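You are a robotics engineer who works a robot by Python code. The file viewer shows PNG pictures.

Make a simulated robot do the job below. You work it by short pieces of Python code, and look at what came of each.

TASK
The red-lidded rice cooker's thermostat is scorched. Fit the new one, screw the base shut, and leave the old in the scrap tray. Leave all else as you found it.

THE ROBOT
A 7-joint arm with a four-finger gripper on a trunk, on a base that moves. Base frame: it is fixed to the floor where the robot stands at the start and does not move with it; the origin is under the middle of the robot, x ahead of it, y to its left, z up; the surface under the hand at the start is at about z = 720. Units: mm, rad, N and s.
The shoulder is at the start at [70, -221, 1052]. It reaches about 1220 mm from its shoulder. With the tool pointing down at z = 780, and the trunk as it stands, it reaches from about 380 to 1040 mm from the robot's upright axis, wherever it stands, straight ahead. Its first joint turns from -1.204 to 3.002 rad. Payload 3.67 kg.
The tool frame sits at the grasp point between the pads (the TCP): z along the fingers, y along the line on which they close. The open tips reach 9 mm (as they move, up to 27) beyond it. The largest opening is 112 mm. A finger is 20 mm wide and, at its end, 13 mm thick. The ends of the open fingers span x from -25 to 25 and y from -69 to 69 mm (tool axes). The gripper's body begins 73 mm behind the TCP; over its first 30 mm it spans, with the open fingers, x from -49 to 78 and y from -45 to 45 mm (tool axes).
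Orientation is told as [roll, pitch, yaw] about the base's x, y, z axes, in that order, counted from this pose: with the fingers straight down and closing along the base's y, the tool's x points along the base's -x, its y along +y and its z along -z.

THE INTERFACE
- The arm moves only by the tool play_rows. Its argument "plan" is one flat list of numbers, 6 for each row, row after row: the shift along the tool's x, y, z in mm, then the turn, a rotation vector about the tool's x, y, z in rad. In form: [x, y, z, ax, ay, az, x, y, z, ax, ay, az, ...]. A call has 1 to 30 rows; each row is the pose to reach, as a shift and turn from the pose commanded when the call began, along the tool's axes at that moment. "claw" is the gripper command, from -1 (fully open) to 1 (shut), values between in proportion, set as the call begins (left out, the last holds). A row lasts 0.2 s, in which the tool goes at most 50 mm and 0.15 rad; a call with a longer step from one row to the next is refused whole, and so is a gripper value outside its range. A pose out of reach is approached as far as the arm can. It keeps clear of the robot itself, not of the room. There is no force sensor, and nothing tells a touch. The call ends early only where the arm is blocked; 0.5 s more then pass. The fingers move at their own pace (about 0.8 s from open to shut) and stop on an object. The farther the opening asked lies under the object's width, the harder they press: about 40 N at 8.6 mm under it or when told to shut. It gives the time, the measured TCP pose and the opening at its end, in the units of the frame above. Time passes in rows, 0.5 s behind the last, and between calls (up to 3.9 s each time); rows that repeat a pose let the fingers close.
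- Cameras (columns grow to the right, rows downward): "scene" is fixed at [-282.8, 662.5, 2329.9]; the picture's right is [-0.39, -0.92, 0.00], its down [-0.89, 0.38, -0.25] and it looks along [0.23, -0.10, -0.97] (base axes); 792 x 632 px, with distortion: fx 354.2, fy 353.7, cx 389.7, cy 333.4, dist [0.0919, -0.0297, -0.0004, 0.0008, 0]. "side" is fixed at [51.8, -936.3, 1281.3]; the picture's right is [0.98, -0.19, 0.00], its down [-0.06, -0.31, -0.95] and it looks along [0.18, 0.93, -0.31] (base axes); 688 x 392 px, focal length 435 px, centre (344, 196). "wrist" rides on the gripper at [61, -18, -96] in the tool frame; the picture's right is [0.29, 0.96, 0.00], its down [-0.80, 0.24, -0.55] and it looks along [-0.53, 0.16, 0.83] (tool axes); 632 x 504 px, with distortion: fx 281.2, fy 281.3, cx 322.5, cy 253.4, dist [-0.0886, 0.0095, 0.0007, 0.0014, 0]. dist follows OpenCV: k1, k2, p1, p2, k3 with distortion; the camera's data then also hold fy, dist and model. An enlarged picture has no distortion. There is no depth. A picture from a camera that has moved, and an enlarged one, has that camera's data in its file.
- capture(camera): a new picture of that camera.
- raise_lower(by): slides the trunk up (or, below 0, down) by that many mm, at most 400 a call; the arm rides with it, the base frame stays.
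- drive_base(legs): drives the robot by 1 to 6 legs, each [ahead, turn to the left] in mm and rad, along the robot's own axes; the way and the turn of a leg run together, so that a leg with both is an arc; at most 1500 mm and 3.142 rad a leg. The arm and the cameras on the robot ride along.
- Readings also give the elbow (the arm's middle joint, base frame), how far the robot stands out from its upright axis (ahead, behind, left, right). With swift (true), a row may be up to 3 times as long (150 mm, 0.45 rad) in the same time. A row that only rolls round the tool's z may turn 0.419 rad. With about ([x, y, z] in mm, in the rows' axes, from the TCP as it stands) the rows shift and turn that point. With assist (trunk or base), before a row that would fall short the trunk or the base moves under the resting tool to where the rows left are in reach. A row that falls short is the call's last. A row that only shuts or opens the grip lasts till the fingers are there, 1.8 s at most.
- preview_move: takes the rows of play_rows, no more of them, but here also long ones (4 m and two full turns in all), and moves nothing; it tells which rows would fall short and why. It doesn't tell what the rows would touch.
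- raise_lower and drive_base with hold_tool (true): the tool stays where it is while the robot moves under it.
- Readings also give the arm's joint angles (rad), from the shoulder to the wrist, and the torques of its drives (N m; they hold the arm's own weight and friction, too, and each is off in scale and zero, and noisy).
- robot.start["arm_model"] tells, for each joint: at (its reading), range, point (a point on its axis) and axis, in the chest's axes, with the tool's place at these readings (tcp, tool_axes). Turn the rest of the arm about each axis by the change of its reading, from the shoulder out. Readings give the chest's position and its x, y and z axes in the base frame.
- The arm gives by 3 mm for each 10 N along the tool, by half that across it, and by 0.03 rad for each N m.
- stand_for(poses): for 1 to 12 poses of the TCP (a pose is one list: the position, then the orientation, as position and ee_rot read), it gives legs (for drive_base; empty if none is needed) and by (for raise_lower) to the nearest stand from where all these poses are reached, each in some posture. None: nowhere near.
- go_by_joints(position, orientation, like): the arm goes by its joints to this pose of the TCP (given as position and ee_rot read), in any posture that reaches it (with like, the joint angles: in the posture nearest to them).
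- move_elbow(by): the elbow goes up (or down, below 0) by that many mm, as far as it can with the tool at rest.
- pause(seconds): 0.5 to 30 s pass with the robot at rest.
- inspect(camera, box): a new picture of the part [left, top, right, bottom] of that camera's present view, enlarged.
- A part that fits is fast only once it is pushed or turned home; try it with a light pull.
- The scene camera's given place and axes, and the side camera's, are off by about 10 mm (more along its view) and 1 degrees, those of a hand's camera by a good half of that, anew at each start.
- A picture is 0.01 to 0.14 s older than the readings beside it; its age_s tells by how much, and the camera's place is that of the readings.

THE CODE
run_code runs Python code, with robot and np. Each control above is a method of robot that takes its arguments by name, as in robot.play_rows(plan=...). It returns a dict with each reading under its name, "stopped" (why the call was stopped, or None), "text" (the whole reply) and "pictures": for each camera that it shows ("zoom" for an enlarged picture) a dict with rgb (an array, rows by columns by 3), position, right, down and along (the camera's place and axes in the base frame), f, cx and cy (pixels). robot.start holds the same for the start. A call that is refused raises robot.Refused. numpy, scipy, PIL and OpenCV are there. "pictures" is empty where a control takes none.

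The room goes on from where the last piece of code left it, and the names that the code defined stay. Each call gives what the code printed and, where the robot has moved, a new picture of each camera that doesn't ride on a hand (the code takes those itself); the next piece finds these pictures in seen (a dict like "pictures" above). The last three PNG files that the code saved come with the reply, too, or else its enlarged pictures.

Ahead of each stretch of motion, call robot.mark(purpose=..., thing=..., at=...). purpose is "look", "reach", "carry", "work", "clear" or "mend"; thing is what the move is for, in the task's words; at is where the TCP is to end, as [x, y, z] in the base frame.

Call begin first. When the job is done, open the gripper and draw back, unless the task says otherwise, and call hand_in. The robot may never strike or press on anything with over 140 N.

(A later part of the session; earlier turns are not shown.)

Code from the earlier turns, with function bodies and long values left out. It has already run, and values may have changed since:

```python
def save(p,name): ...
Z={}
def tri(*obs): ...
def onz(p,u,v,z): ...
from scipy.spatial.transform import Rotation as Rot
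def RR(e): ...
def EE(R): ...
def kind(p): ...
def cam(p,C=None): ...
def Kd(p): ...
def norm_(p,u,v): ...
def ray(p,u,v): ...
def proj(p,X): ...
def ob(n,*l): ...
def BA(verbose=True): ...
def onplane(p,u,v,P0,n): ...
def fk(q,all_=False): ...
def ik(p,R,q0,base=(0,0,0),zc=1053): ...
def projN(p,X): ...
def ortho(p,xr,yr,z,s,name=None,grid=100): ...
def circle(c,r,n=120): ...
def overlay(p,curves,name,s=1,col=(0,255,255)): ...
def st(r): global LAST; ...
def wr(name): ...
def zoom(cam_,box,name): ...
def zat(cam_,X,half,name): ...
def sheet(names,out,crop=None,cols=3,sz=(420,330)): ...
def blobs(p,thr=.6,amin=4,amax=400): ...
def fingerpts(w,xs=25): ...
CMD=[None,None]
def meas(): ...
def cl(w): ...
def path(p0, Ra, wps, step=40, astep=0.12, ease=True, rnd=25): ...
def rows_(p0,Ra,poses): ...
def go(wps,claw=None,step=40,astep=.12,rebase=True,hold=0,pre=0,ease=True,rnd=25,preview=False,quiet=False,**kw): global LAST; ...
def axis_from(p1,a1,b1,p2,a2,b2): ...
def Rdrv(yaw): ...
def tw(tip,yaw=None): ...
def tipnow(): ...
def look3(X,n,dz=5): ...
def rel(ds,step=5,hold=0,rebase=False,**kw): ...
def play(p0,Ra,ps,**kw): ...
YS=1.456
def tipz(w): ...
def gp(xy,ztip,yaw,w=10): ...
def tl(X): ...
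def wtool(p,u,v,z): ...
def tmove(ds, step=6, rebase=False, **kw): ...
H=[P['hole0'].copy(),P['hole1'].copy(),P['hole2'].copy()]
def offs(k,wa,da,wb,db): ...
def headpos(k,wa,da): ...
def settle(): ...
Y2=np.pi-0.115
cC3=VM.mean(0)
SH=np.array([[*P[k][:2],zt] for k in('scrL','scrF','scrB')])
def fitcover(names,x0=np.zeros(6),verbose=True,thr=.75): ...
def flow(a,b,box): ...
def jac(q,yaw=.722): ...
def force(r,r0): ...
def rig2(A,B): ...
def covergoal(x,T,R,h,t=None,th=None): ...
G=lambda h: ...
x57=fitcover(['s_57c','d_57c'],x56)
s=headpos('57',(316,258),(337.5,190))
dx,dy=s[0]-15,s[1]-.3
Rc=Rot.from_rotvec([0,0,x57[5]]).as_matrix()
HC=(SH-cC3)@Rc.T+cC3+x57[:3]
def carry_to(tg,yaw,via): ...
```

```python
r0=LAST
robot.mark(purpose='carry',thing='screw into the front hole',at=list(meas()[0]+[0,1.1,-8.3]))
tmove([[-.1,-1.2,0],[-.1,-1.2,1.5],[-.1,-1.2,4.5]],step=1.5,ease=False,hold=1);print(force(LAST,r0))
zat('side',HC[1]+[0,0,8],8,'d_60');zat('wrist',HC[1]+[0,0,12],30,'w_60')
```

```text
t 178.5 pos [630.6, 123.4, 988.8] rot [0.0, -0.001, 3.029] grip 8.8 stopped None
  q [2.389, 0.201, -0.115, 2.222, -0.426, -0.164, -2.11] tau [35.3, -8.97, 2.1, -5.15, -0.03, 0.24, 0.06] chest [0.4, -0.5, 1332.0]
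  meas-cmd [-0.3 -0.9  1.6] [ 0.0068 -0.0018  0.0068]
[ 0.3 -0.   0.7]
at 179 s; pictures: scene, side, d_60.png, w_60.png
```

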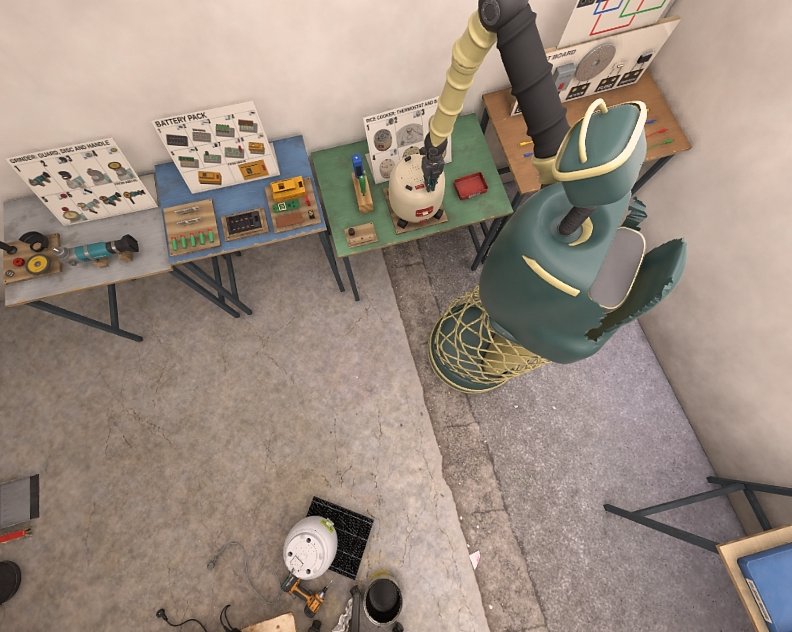

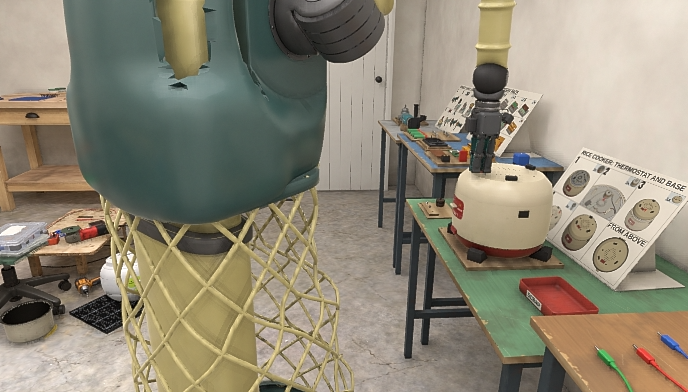

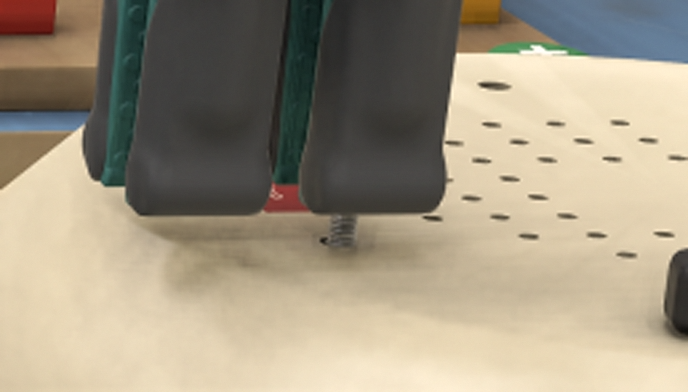

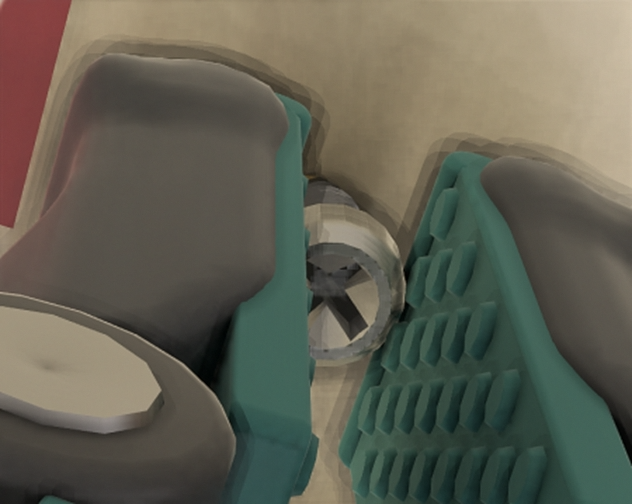

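```python
tmove([[-.9,-1.1,0]],step=1.5,ease=False,hold=2);print(force(LAST,r0))
zat('side',HC[1]+[0,0,8],8,'d_61');zat('wrist',HC[1]+[0,0,12],30,'w_61')
```

```text
t 179.3 pos [628.5, 125.6, 988.3] rot [-0.002, 0.0, 3.029] grip 8.8 stopped None
  q [2.388, 0.197, -0.112, 2.224, -0.424, -0.161, -2.107] tau [34.77, -9.47, 2.42, -4.38, 0.13, 0.22, 0.0] chest [1.6, -0.3, 1332.1]
  meas-cmd [-1.6  0.1  1.1] [ 0.0087 -0.003   0.0068]
[-1.   0.7 -0.1]
at 179 s; pictures: scene, side, d_61.png, w_61.png
```

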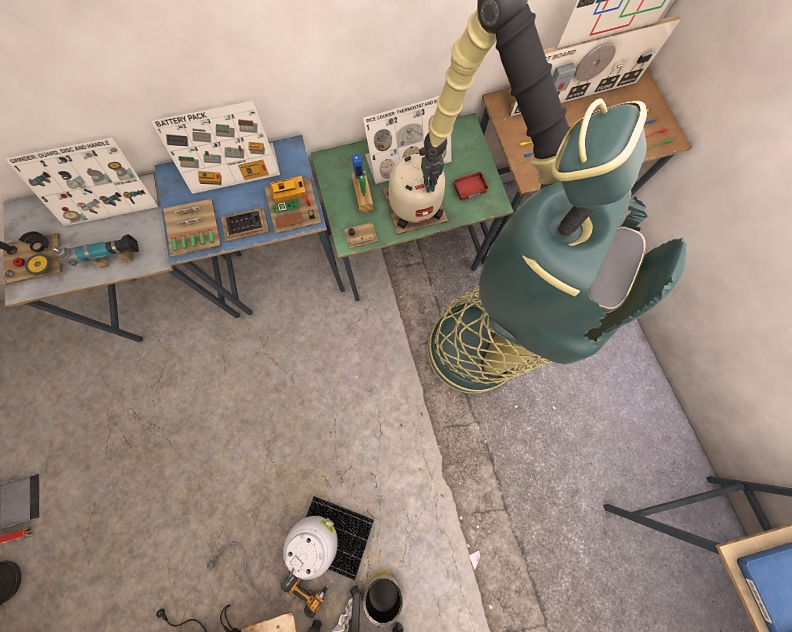

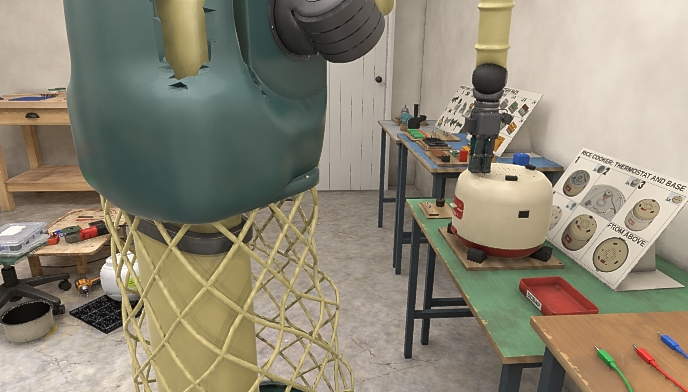

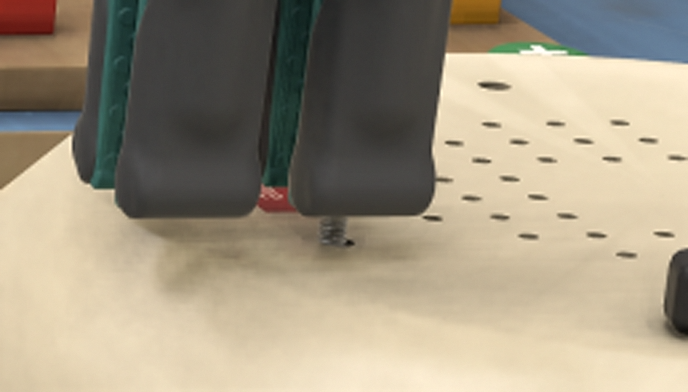

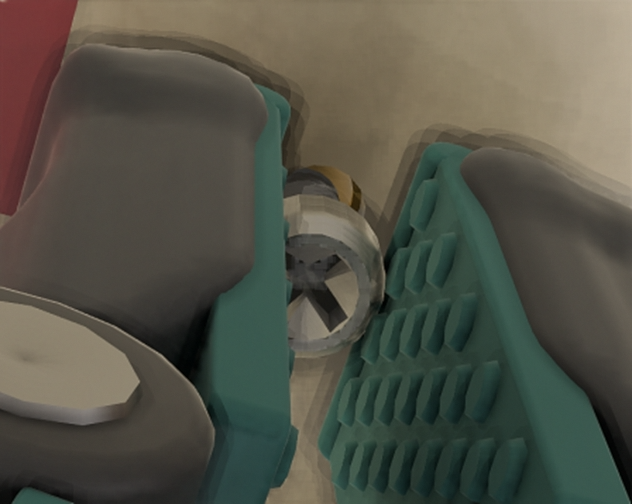

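```python
tmove([[.2,.5,1.5],[.2,.5,6]],step=1.5,ease=False,hold=2);print(force(LAST,r0))
zat('side',HC[1]+[0,0,8],8,'d_62');zat('wrist',HC[1]+[0,0,12],30,'w_62')
```

```text
t 180.7 pos [629.0, 125.4, 985.0] rot [0.002, 0.001, 3.03] grip 8.8 stopped None
  q [2.379, 0.195, -0.113, 2.222, -0.428, -0.152, -2.105] tau [31.8, -8.22, 0.88, -5.01, -0.02, 0.35, 0.0] chest [-0.1, -0.3, 1331.8]
  meas-cmd [-1.2  0.5  3.8] [ 0.0046 -0.0035  0.0078]
[ 1.9 -0.7 -7.2]
at 181 s; pictures: scene, side, d_62.png, w_62.png
```

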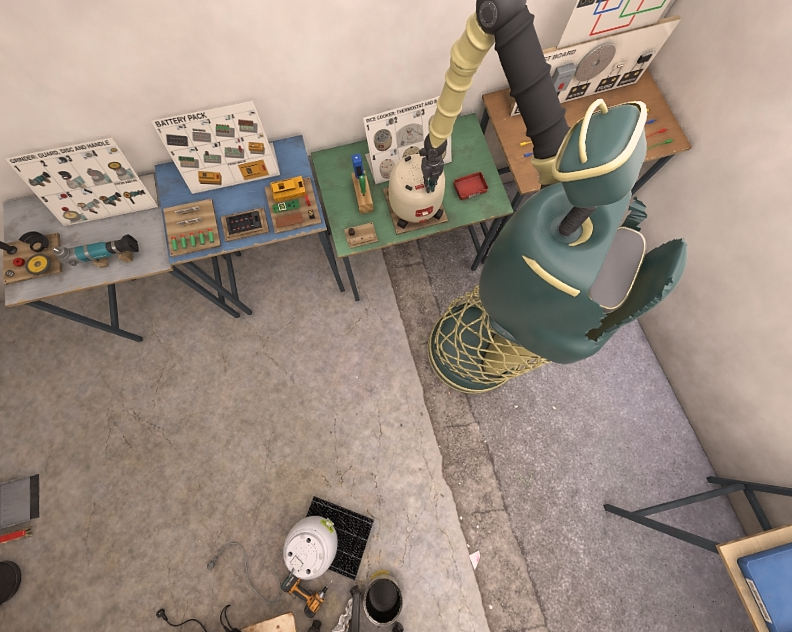

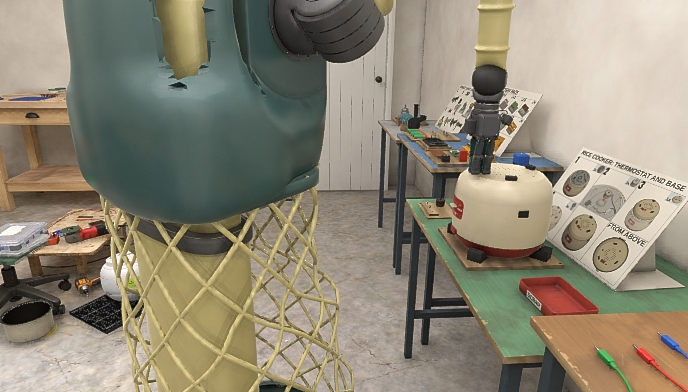

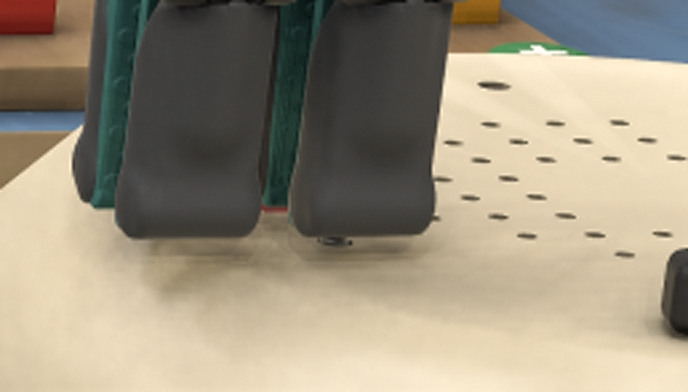

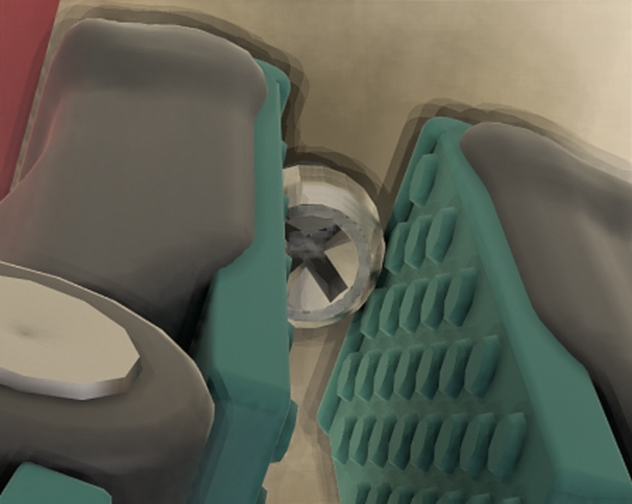

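```python
def leave_to(via,tg,yaw,zs,claw=20,up=2.5):
    p0,Ra=CMD
    ps=[(p0+[0,0,up],Ra)]*2+[(p0+[0,0,z],Ra) for z in(up+6,up+20)]
    ps+=path(p0+[0,0,up+20],Ra,via+[gp(tg,zs[0],yaw)],step=45,astep=.135,rnd=18)+[gp(tg,z,yaw) for z in zs[1:]]
    play(p0,Ra,ps,claw=cl(claw));settle()
robot.mark(purpose='clear',thing='front screw',at=list(meas()[0]+[0,0,25]))
robot.mark(purpose='reach',thing='screw in the rack',at=list(gp(H[0],737.5,YS)[0]))
leave_to([gp(HC[1]+[0,25,0],992,Y2-.1),gp([640,345],988,2.2),gp([641,490],840,YS+.05)],H[0],YS,[780,763,755,752])
zat('side',HC[1]+[0,0,8],8,'d_63F');zat('side',H[0]+[0,0,8],8,'d_63');zat('wrist',H[0]+[0,0,10],50,'w_63');zat('scene',[718,140,955],8,'s_63z')
import os;os.remove('s_63z.png')
```

```text
t 185.4 pos [641.0, 517.9, 781.0] rot [-0.001, -0.004, 1.457] grip 19.9 stopped None
  q [1.792, -0.293, -0.023, 1.29, 0.183, -0.497, -0.618] tau [50.17, 1.45, -0.4, -10.06, -0.02, 0.27, -0.06] chest [0.7, 0.3, 1333.9]
  meas-cmd [-1.9  1.6  3.3]
t 185.9 pos [640.5, 518.3, 780.6] rot [-0.001, -0.004, 1.457] grip 19.9 stopped None
  q [1.792, -0.293, -0.023, 1.29, 0.183, -0.497, -0.616] tau [49.77, 1.55, -0.74, -10.21, 0.0, 0.21, -0.07] chest [0.5, 0.3, 1333.9]
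  meas-cmd [-2.4  2.   2.9]
at 186 s; pictures: scene, side, d_63F.png, d_63.png, w_63.png
```

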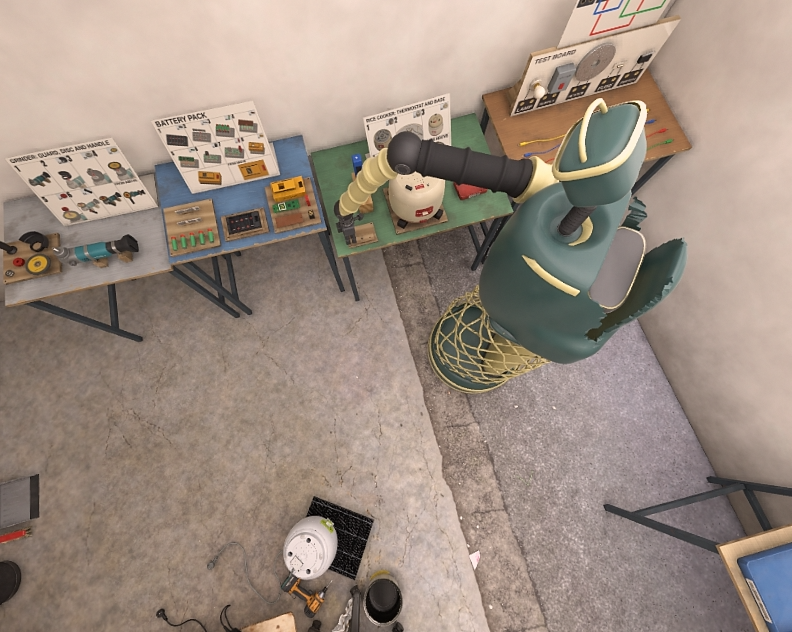

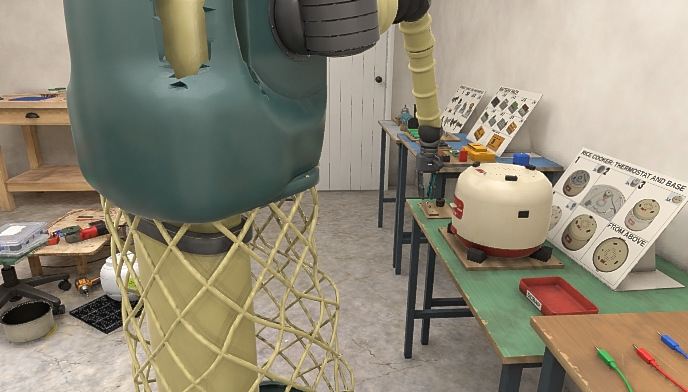

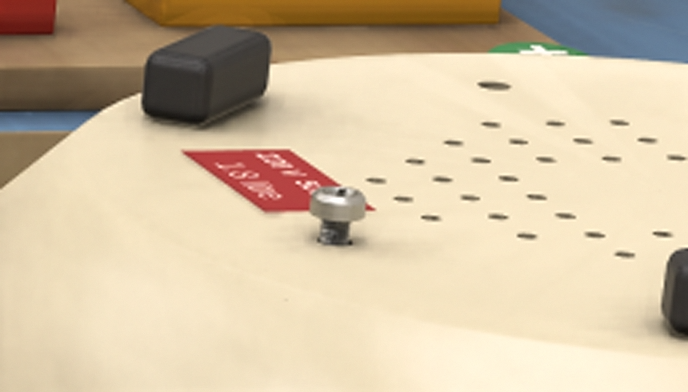

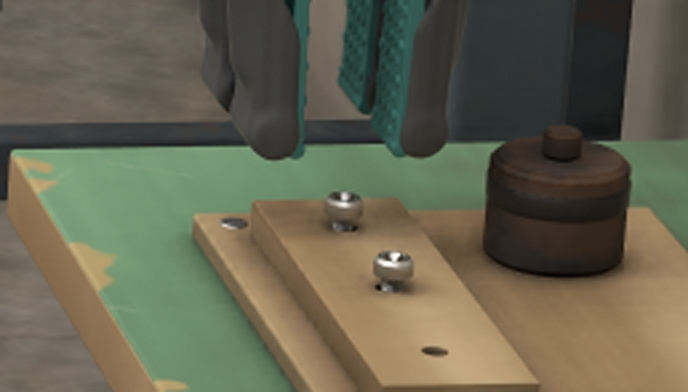

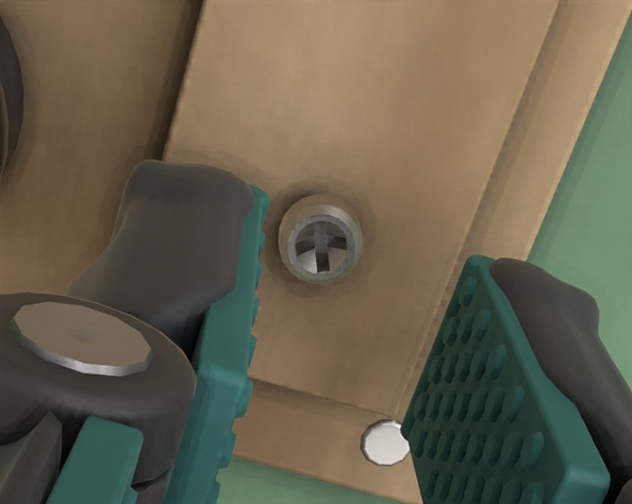

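```python
s=headpos('63',(321,247),(343,197))
dx,dy=s[0]-15,s[1]-.2
tmove([[dx,dy,4],[dx,dy,s[2]-21.2]],step=6)
tmove([],claw=cl(4),hold=1)
zat('side',H[0]+[0,0,8],8,'d_64');zat('wrist',H[0]+[0,0,8],30,'w_64')
```

```text
head [640.3 501.2 743.4] [17.2 -1.7 37.1] [18.1 -1.8 37.1] [0.0, 0.0]
t 187.1 pos [643.1, 514.0, 765.2] rot [0.001, -0.004, 1.457] grip 19.9 stopped None
  q [1.766, -0.286, -0.026, 1.276, 0.178, -0.487, -0.62] tau [50.19, 1.04, -0.58, -10.03, -0.05, 0.23, -0.04] chest [0.6, 0.4, 1333.9]
  meas-cmd [-1.4  1.   3.4] [0.0041 0.0005 0.001 ]
t 188.2 pos [642.7, 513.5, 765.0] rot [-0.001, -0.004, 1.457] grip 8.8 stopped None
  q [1.766, -0.286, -0.026, 1.278, 0.178, -0.485, -0.618] tau [48.82, 1.02, -1.21, -10.03, -0.11, 0.28, -0.04] chest [0.4, 0.4, 1333.9]
  meas-cmd [-1.8  0.5  3.2] [ 0.0039 -0.0014  0.001 ]
at 188 s; pictures: scene, side, d_64.png, w_64.png
```

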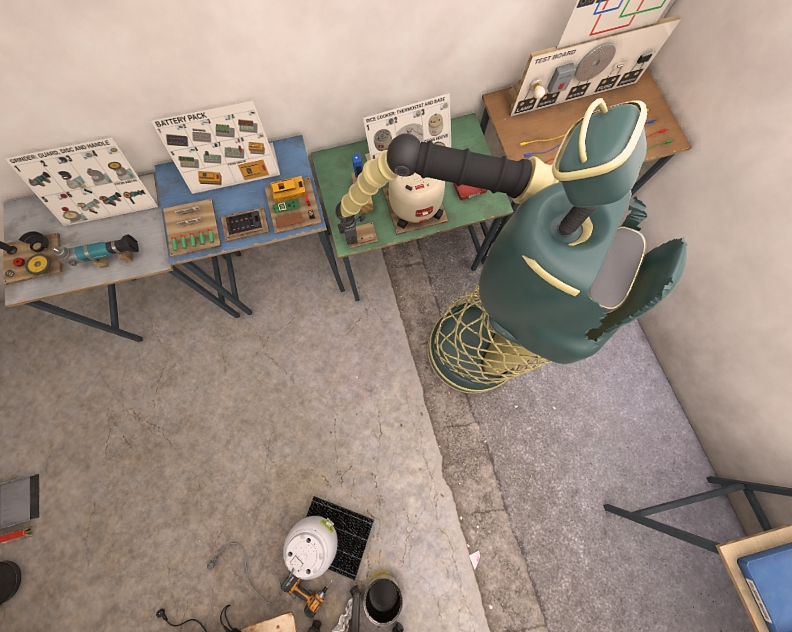

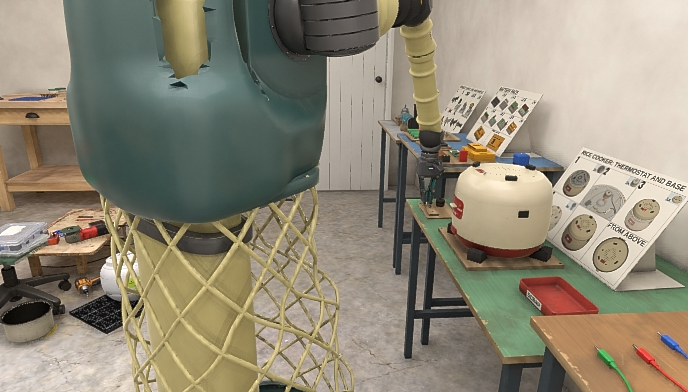

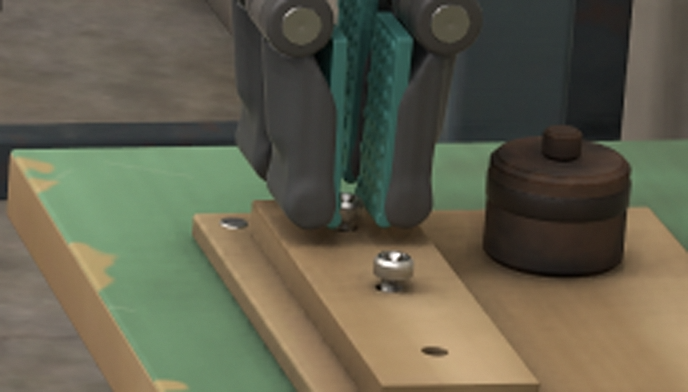

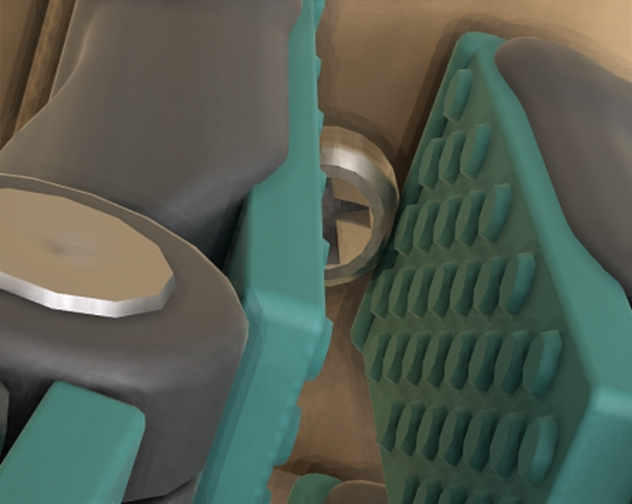

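```python
def carry_to(tg,yaw,via,b):
    p0,Ra=CMD;b=np.array(b,float);Rb=Ra@meas()[1].T
    f=lambda pr:(pr[0]-b,Rb@pr[1])
    ps=[(p0+[0,0,z],Ra) for z in(4,12,28)]
    ps+=path(p0+[0,0,28],Ra,[f(v) for v in via]+[f(gp(tg,tg[2]+36,yaw))],step=45,rnd=18)
    ps+=[f(gp(tg,tg[2]+z,yaw)) for z in(25,19,16)]
    play(p0,Ra,ps);settle()
robot.mark(purpose='carry',thing='screw to the back hole',at=list(gp(HC[2],957,YS)[0]))
carry_to(HC[2]+[0,-1,0],YS,[gp([643,490],840,YS),gp([680,350],996,YS),gp(HC[2]+[-10,22,0],998,YS)],[-1.3,.3,1.5])
zat('side',HC[2]+[0,0,8],8,'d_65');zat('wrist',HC[2]+[0,0,8],22,'w_65')
```

```text
t 192.7 pos [771.2, 99.3, 994.3] rot [0.0, 0.001, 1.456] grip 8.8 stopped None
  q [2.337, 0.271, -0.232, 1.944, -0.044, -0.358, -1.051] tau [38.18, -13.78, 1.39, -8.67, -0.02, 0.28, 0.02] chest [0.7, 0.0, 1333.5]
  meas-cmd [-1.9 -0.8  0.5]
t 193.2 pos [771.3, 99.4, 994.2] rot [0.0, 0.001, 1.456] grip 8.8 stopped None
  q [2.337, 0.271, -0.232, 1.944, -0.044, -0.358, -1.051] tau [38.45, -12.98, 0.98, -8.66, -0.03, 0.22, -0.03] chest [0.7, 0.0, 1333.5]
  meas-cmd [-1.8 -0.7  0.4]
at 193 s; pictures: scene, side, d_65.png, w_65.png
```

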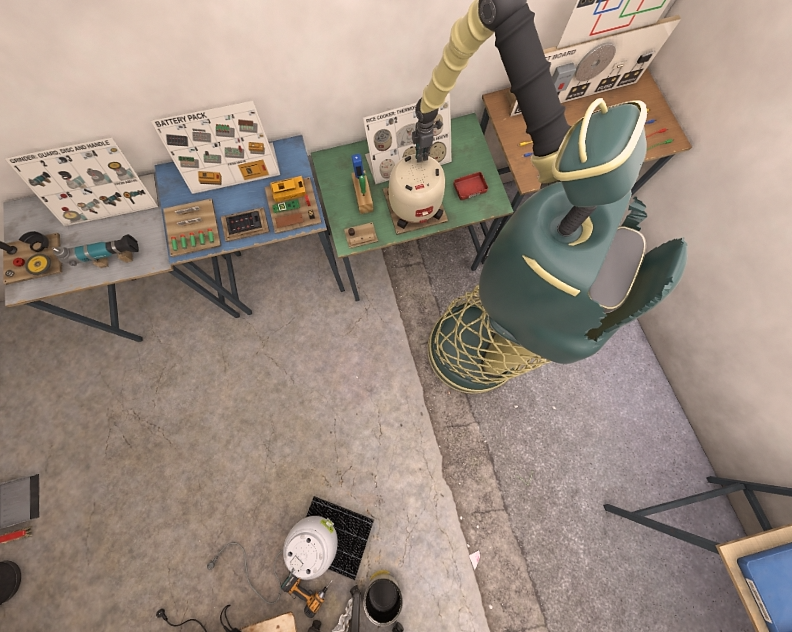

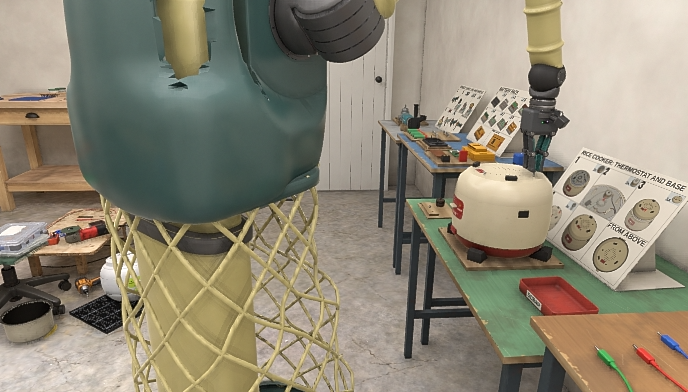

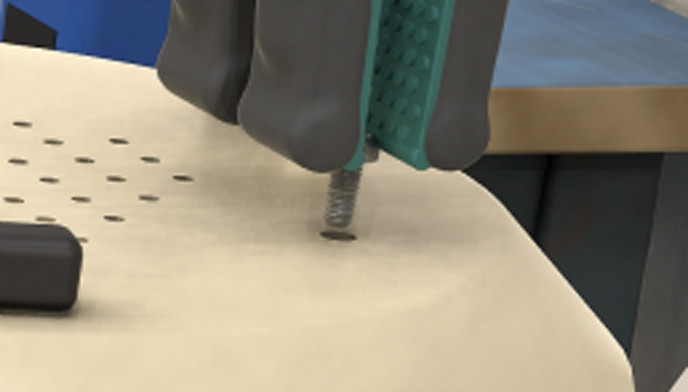

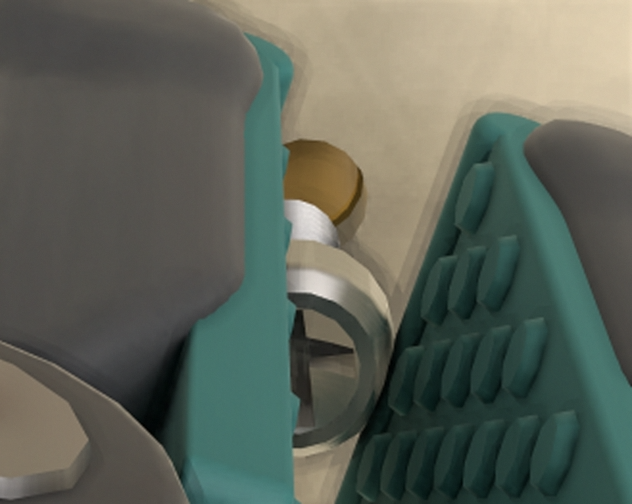

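```python
print(Z['w_65']['f'])
o=offs('65',(293,246),(338,223),(310,189),(338,236))
r0=LAST
tmove([[o[0],o[1],0],[o[0],o[1],o[2]-.5]],step=1.5,ease=False,hold=2);print(force(LAST,r0))
zat('side',HC[2]+[0,0,8],8,'d_66');zat('wrist',HC[2]+[0,0,8],22,'w_66')
```

```text
3167.2
tip [770.6  88.6 955.1] [10.8 -0.5 39.1] [10.5 -0.2 39.1] [0.4, 0.4] 
hole [770.   86.6 953.3] [12.8 -0.2 40.9] [12.8 -0.1 40.9] [0.1, 0.1] 
need [2.  0.3 1.8] [2.3 0.1 1.8]
t 194.2 pos [771.3, 98.2, 994.1] rot [0.0, 0.001, 1.456] grip 8.8 stopped None
  q [2.337, 0.274, -0.234, 1.946, -0.045, -0.356, -1.052] tau [38.16, -14.03, 1.15, -8.25, -0.05, 0.22, 0.0] chest [0.8, -0.1, 1333.5]
  meas-cmd [-1.4  0.2  1.6] [ 0.0029 -0.0013  0.001 ]
[-0.3  0.3 -0.4]
at 194 s; pictures: scene, side, d_66.png, w_66.png
```

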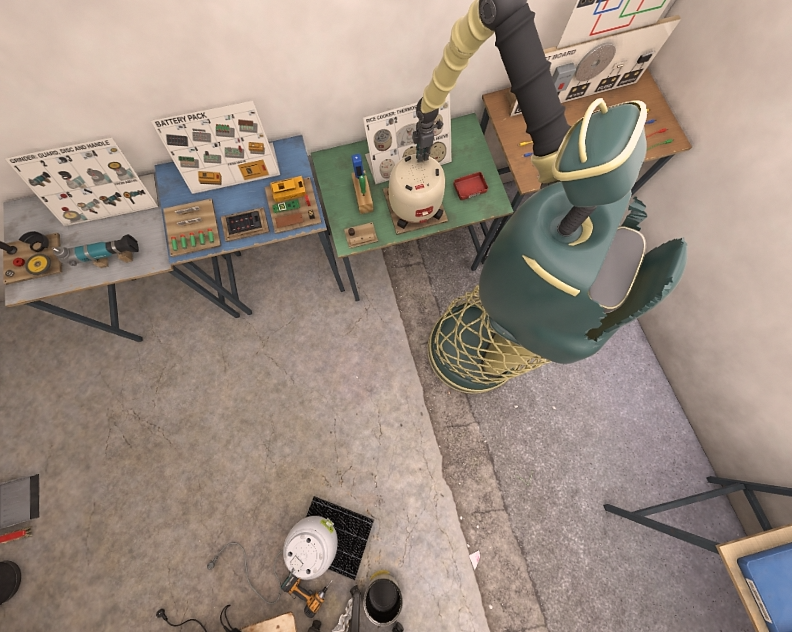

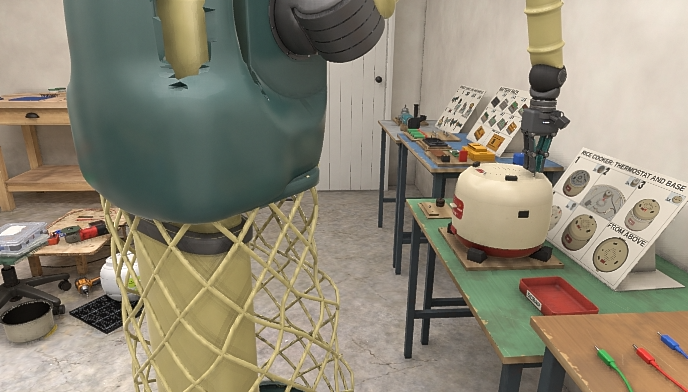

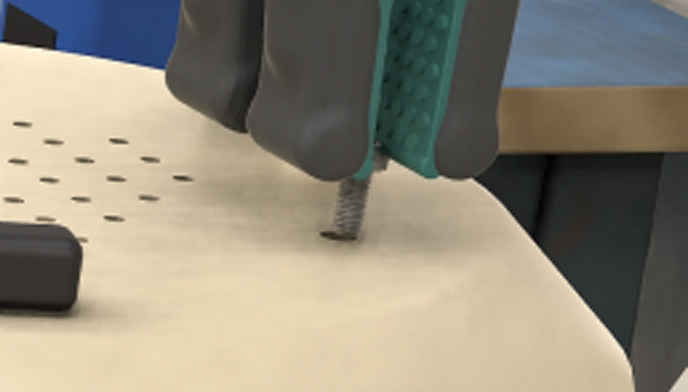

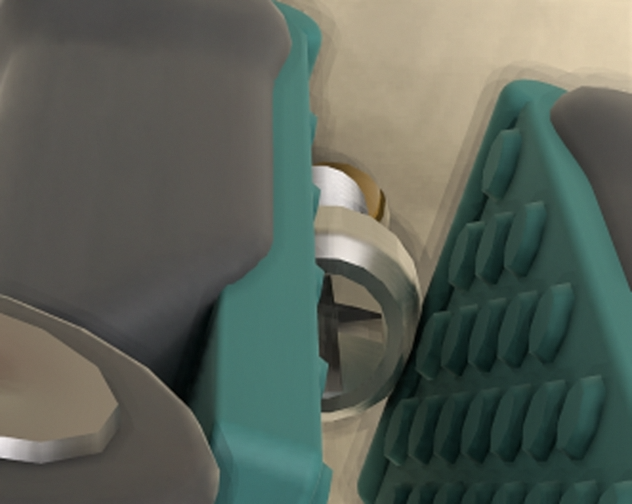

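```python
tmove([[0,.6,.5],[0,.6,2],[0,.6,8]],step=1.5,ease=False,hold=2);print(force(LAST,r0))
zat('side',HC[2]+[0,0,8],8,'d_67');zat('wrist',HC[2]+[0,0,8],22,'w_67')
```

```text
t 195.9 pos [769.7, 98.0, 986.4] rot [-0.001, 0.001, 1.456] grip 8.8 stopped None
  q [2.323, 0.276, -0.23, 1.944, -0.047, -0.342, -1.051] tau [37.43, -13.8, 1.08, -7.28, 0.04, 0.05, 0.01] chest [0.6, 0.0, 1333.6]
  meas-cmd [-2.4 -0.   1.9] [ 0.0028 -0.0023  0.001 ]
[-1.2  0.2 -1.5]
at 196 s; pictures: scene, side, d_67.png, w_67.png
```

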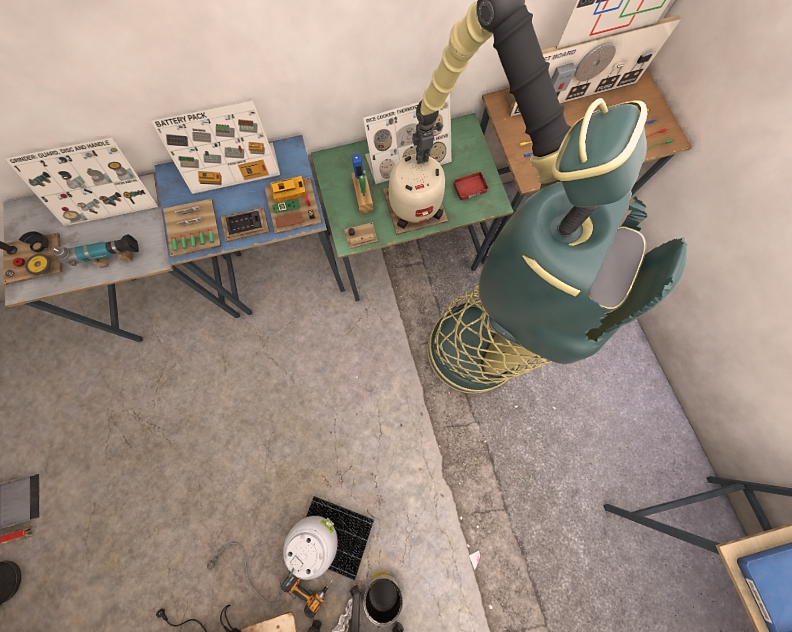

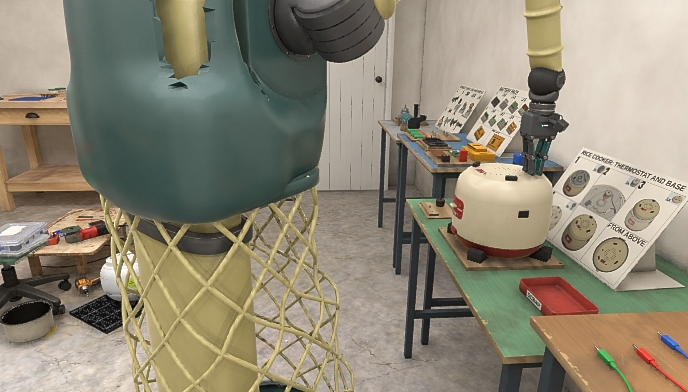

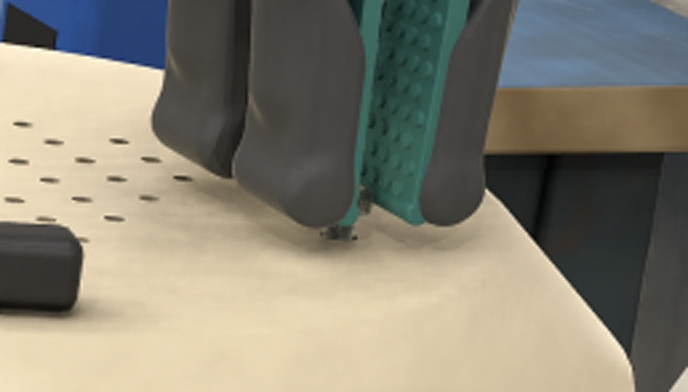

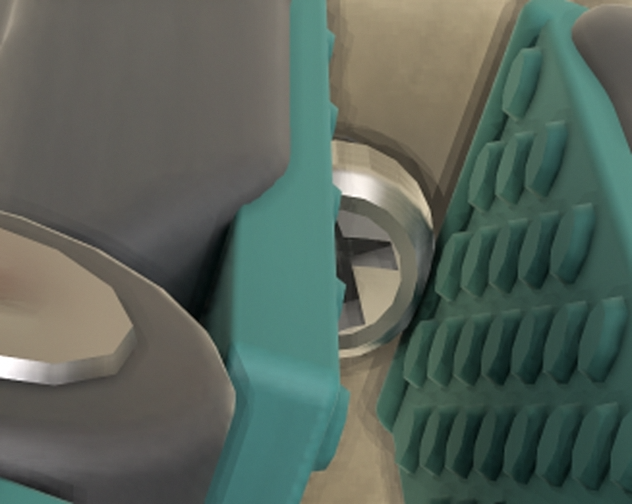

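```python
robot.mark(purpose='clear',thing='back screw',at=list(meas()[0]+[0,0,25]))
robot.mark(purpose='reach',thing='screw in the rack',at=list(gp(H[1],737.5,YS)[0]))
hb=H[1]+np.array([2.5,-1.5,0])
leave_to([gp(HC[2]+[-12,25,0],992,YS),gp([675,350],988,YS),gp([641,452],840,YS)],hb,YS,[780,762,753,749.5],up=.5)
zat('side',[718,140,960],22,'d_68c');zat('side',H[1]+[0,0,8],8,'d_68');zat('wrist',H[1]+[0,0,10],50,'w_68')
```

```text
t 200.6 pos [640.1, 474.8, 778.5] rot [-0.001, -0.003, 1.457] grip 19.9 stopped None
  q [1.829, -0.253, -0.005, 1.403, 0.173, -0.419, -0.651] tau [49.53, 1.43, -0.78, -9.16, -0.12, 0.29, -0.06] chest [1.0, -0.2, 1329.0]
  meas-cmd [-0.7 -0.4  3.3]
t 201.1 pos [640.2, 474.7, 778.7] rot [-0.001, -0.003, 1.457] grip 19.9 stopped None
  q [1.829, -0.253, -0.005, 1.405, 0.173, -0.419, -0.651] tau [48.64, 0.75, -0.7, -9.31, -0.06, 0.17, 0.0] chest [0.9, -0.3, 1329.0]
  meas-cmd [-0.6 -0.5  3.5]
at 201 s; pictures: scene, side, d_68c.png, d_68.png, w_68.png
```

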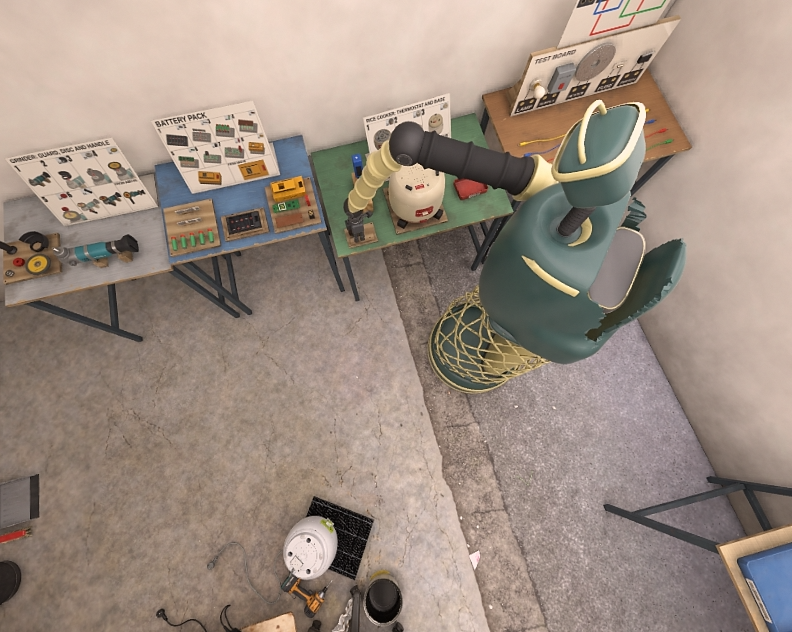

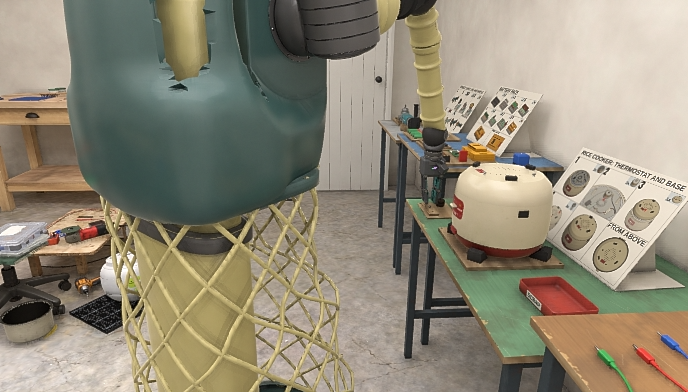

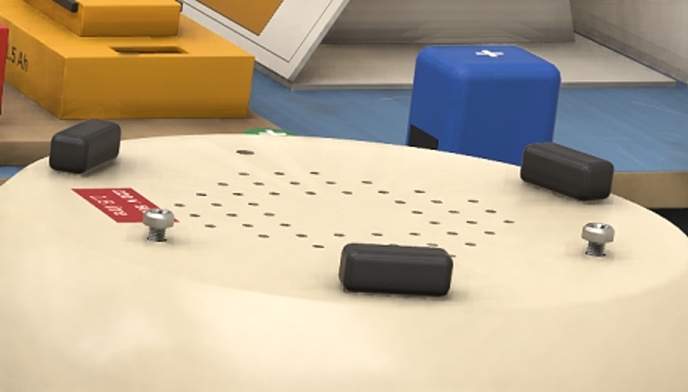

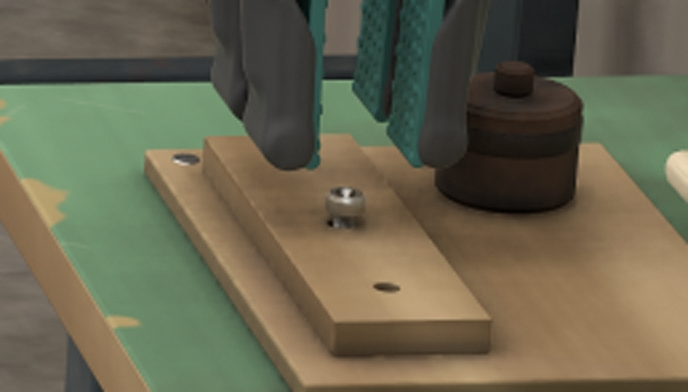

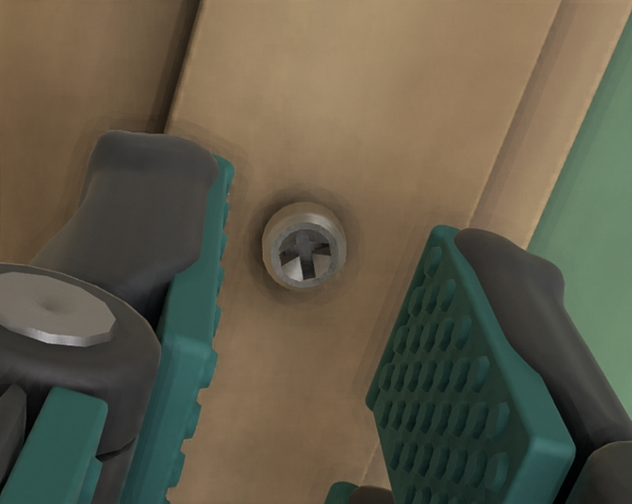

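```python
s=headpos('68',(305,255),(345.5,192))
dx,dy=s[0]-15.5,s[1]
tmove([[dx,dy,4],[dx,dy,s[2]-21.2]],step=6)
tmove([],claw=cl(4),hold=1)
assert 8<LAST['grip_width']<10.5
robot.mark(purpose='carry',thing='screw to the left hole',at=list(gp(HC[0],957,YS)[0]))
carry_to(HC[0]+[0,-.5,0],YS,[gp([640,455],840,YS),gp([685,345],996,YS),gp(HC[0]+[-5,20,0],998,YS)],[-1.3,0,1.2])
zat('side',HC[0]+[0,0,8],8,'d_69');zat('wrist',HC[0]+[0,0,8],22,'w_69')
```

```text
head [637.5 462.7 742.9] [12.3  1.4 35.8] [13.1  1.5 35.8] [0.1, 0.1]
t 202.3 pos [638.0, 479.5, 762.8] rot [-0.001, -0.003, 1.458] grip 19.9 stopped None
  q [1.801, -0.258, -0.009, 1.379, 0.171, -0.417, -0.644] tau [48.62, 1.26, -0.97, -9.17, -0.15, 0.09, -0.05] chest [0.8, -0.3, 1329.0]
  meas-cmd [-1.6  1.8  2.2] [ 0.0029 -0.0013  0.002 ]
t 203.4 pos [638.4, 479.4, 762.6] rot [-0.001, -0.003, 1.458] grip 8.8 stopped None
  q [1.799, -0.258, -0.009, 1.377, 0.169, -0.417, -0.644] tau [49.11, 0.89, -0.63, -9.01, -0.07, 0.29, 0.01] chest [0.7, -0.3, 1329.1]
  meas-cmd [-1.2  1.7  2. ] [ 0.0029 -0.0013  0.002 ]
t 207.2 pos [727.4, 228.7, 994.9] rot [-0.001, -0.003, 1.457] grip 8.8 stopped None
  q [2.293, 0.089, -0.099, 1.899, 0.051, -0.389, -0.918] tau [42.28, -5.68, 0.53, -8.7, -0.11, 0.12, -0.05] chest [0.5, -0.2, 1332.1]
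  meas-cmd [-1.1 -0.6  0.8]
t 207.7 pos [727.3, 228.8, 995.2] rot [-0.001, -0.003, 1.458] grip 8.8 stopped None
  q [2.293, 0.089, -0.099, 1.899, 0.051, -0.389, -0.918] tau [41.54, -6.82, 0.37, -8.91, -0.03, 0.14, 0.0] chest [0.3, -0.2, 1332.1]
  meas-cmd [-1.2 -0.5  1.1]
at 208 s; pictures: scene, side, d_69.png, w_69.png
```

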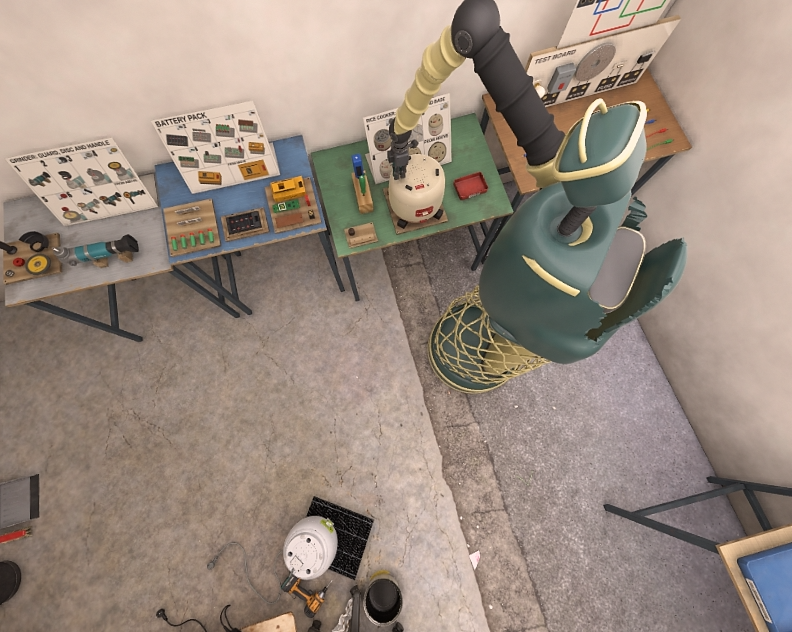

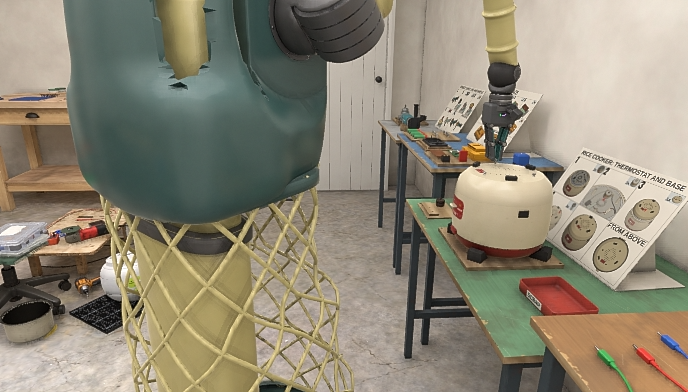

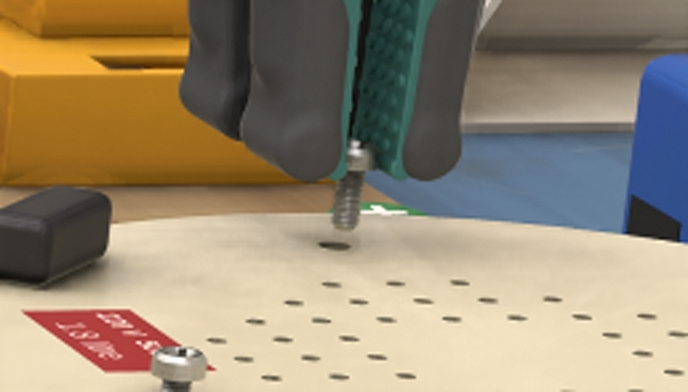

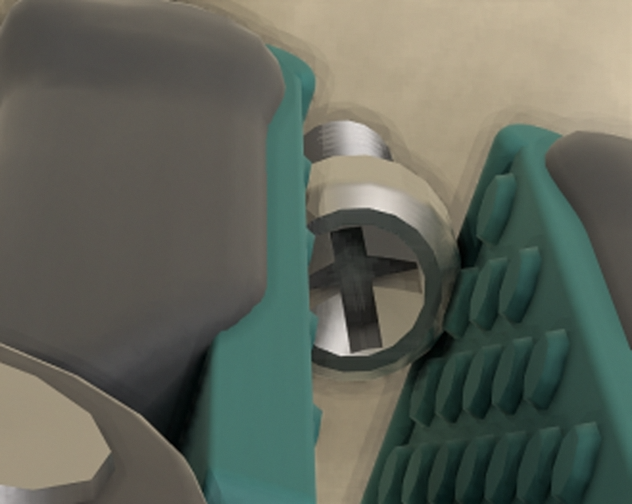

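```python
wr('w69');xw=fitcover(['w69'],x57)
hw=(SH[0]-cC3)@Rot.from_rotvec(xw[3:]).as_matrix().T+cC3+xw[:3];uv=proj(Z['w_69'],hw);print(hw,uv)
zat('scene',[718,140,955],24,'s_69c');zat('side',[718,140,960],22,'d_69c');xs=fitcover(['s_69c','d_69c'],x57)
hs=(SH[0]-cC3)@Rot.from_rotvec(xs[3:]).as_matrix().T+cC3+xs[:3];print(hs,proj(Z['d_69'],hs))
o=offs('69',(343,168),(346,227),tuple(uv),(334,245))
overlay(Z['w_69'],[circle(hw,2.6,60)],'a.png',1,(255,0,0))
```

```text
['w69'] shift [ 0.05  1.34 -0.39] rot [0.0078 0.0087 0.0149] n [30] rms 0.52
[725.61762222 215.85020037 953.75493329] [298.5 208.1]
['s_69c', 'd_69c'] shift [-0.14  0.41  0.01] rot [0.0029 0.0003 0.0138] n [48, 43] rms 0.29
[725.50247245 214.91804899 953.85859715] [333.4 245.5]
tip [725.  211.6 958.5] [17.5  0.4 36.6] [17.2  0.9 36.6] [0.6, 0.6] 
hole [725.8 215.7 953.8] [13.3  0.1 41.4] [13.2  0.3 41.4] [0.2, 0.2] 
need [-4.2 -0.3  4.8] [-4.  -0.6  4.8]
at 208 s; pictures: s_69c.png, d_69c.png, a.png
```

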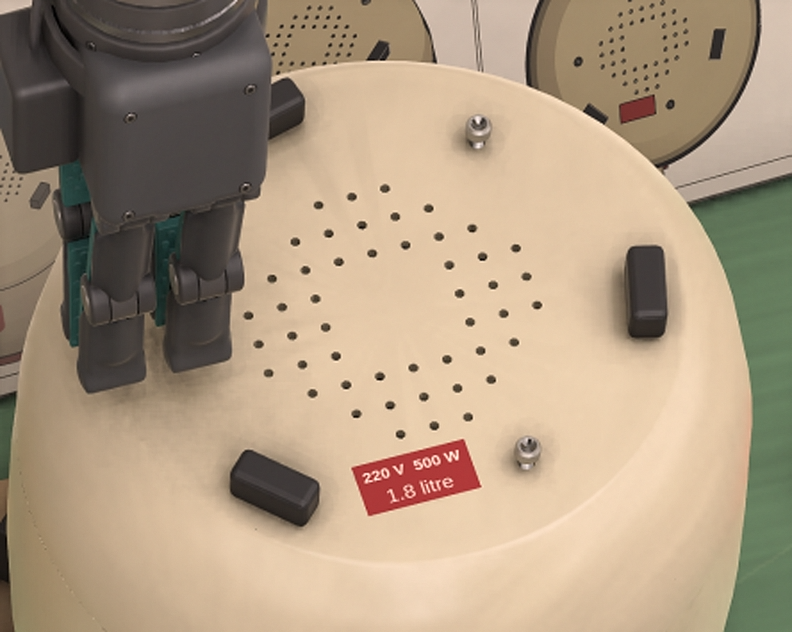

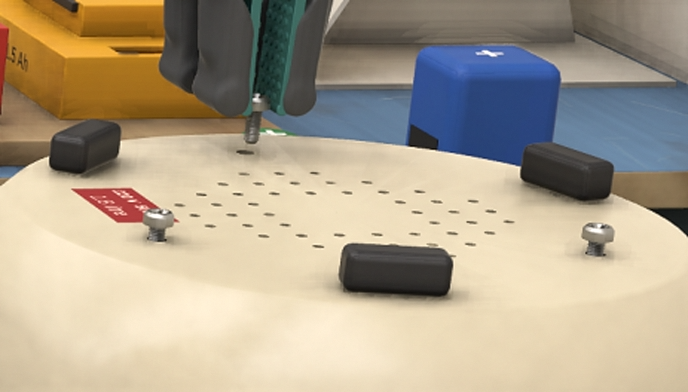

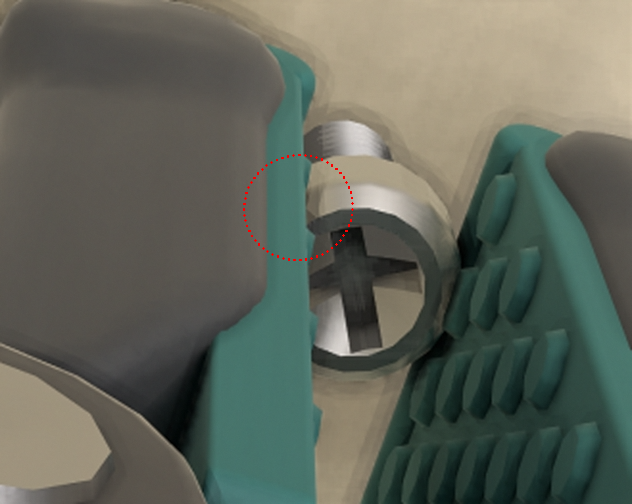

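```python
r0=LAST
tmove([[-3.6,-.3,.5],[-3.6,-.3,3]],step=2,ease=False,hold=2);print(force(LAST,r0))
zat('side',HC[0]+[0,0,8],8,'d_70');zat('wrist',HC[0]+[0,0,8],22,'w_70')
```

```text
t 208.9 pos [727.5, 232.9, 992.3] rot [-0.001, -0.003, 1.457] grip 8.8 stopped None
  q [2.285, 0.086, -0.096, 1.888, 0.051, -0.391, -0.913] tau [42.22, -5.67, 0.45, -8.82, -0.06, 0.24, -0.05] chest [0.2, -0.3, 1332.1]
  meas-cmd [-1.7  0.1  1.2] [ 0.0057 -0.0027  0.003 ]
[ 0.4 -0.1  0.4]
at 209 s; pictures: scene, side, d_70.png, w_70.png
```

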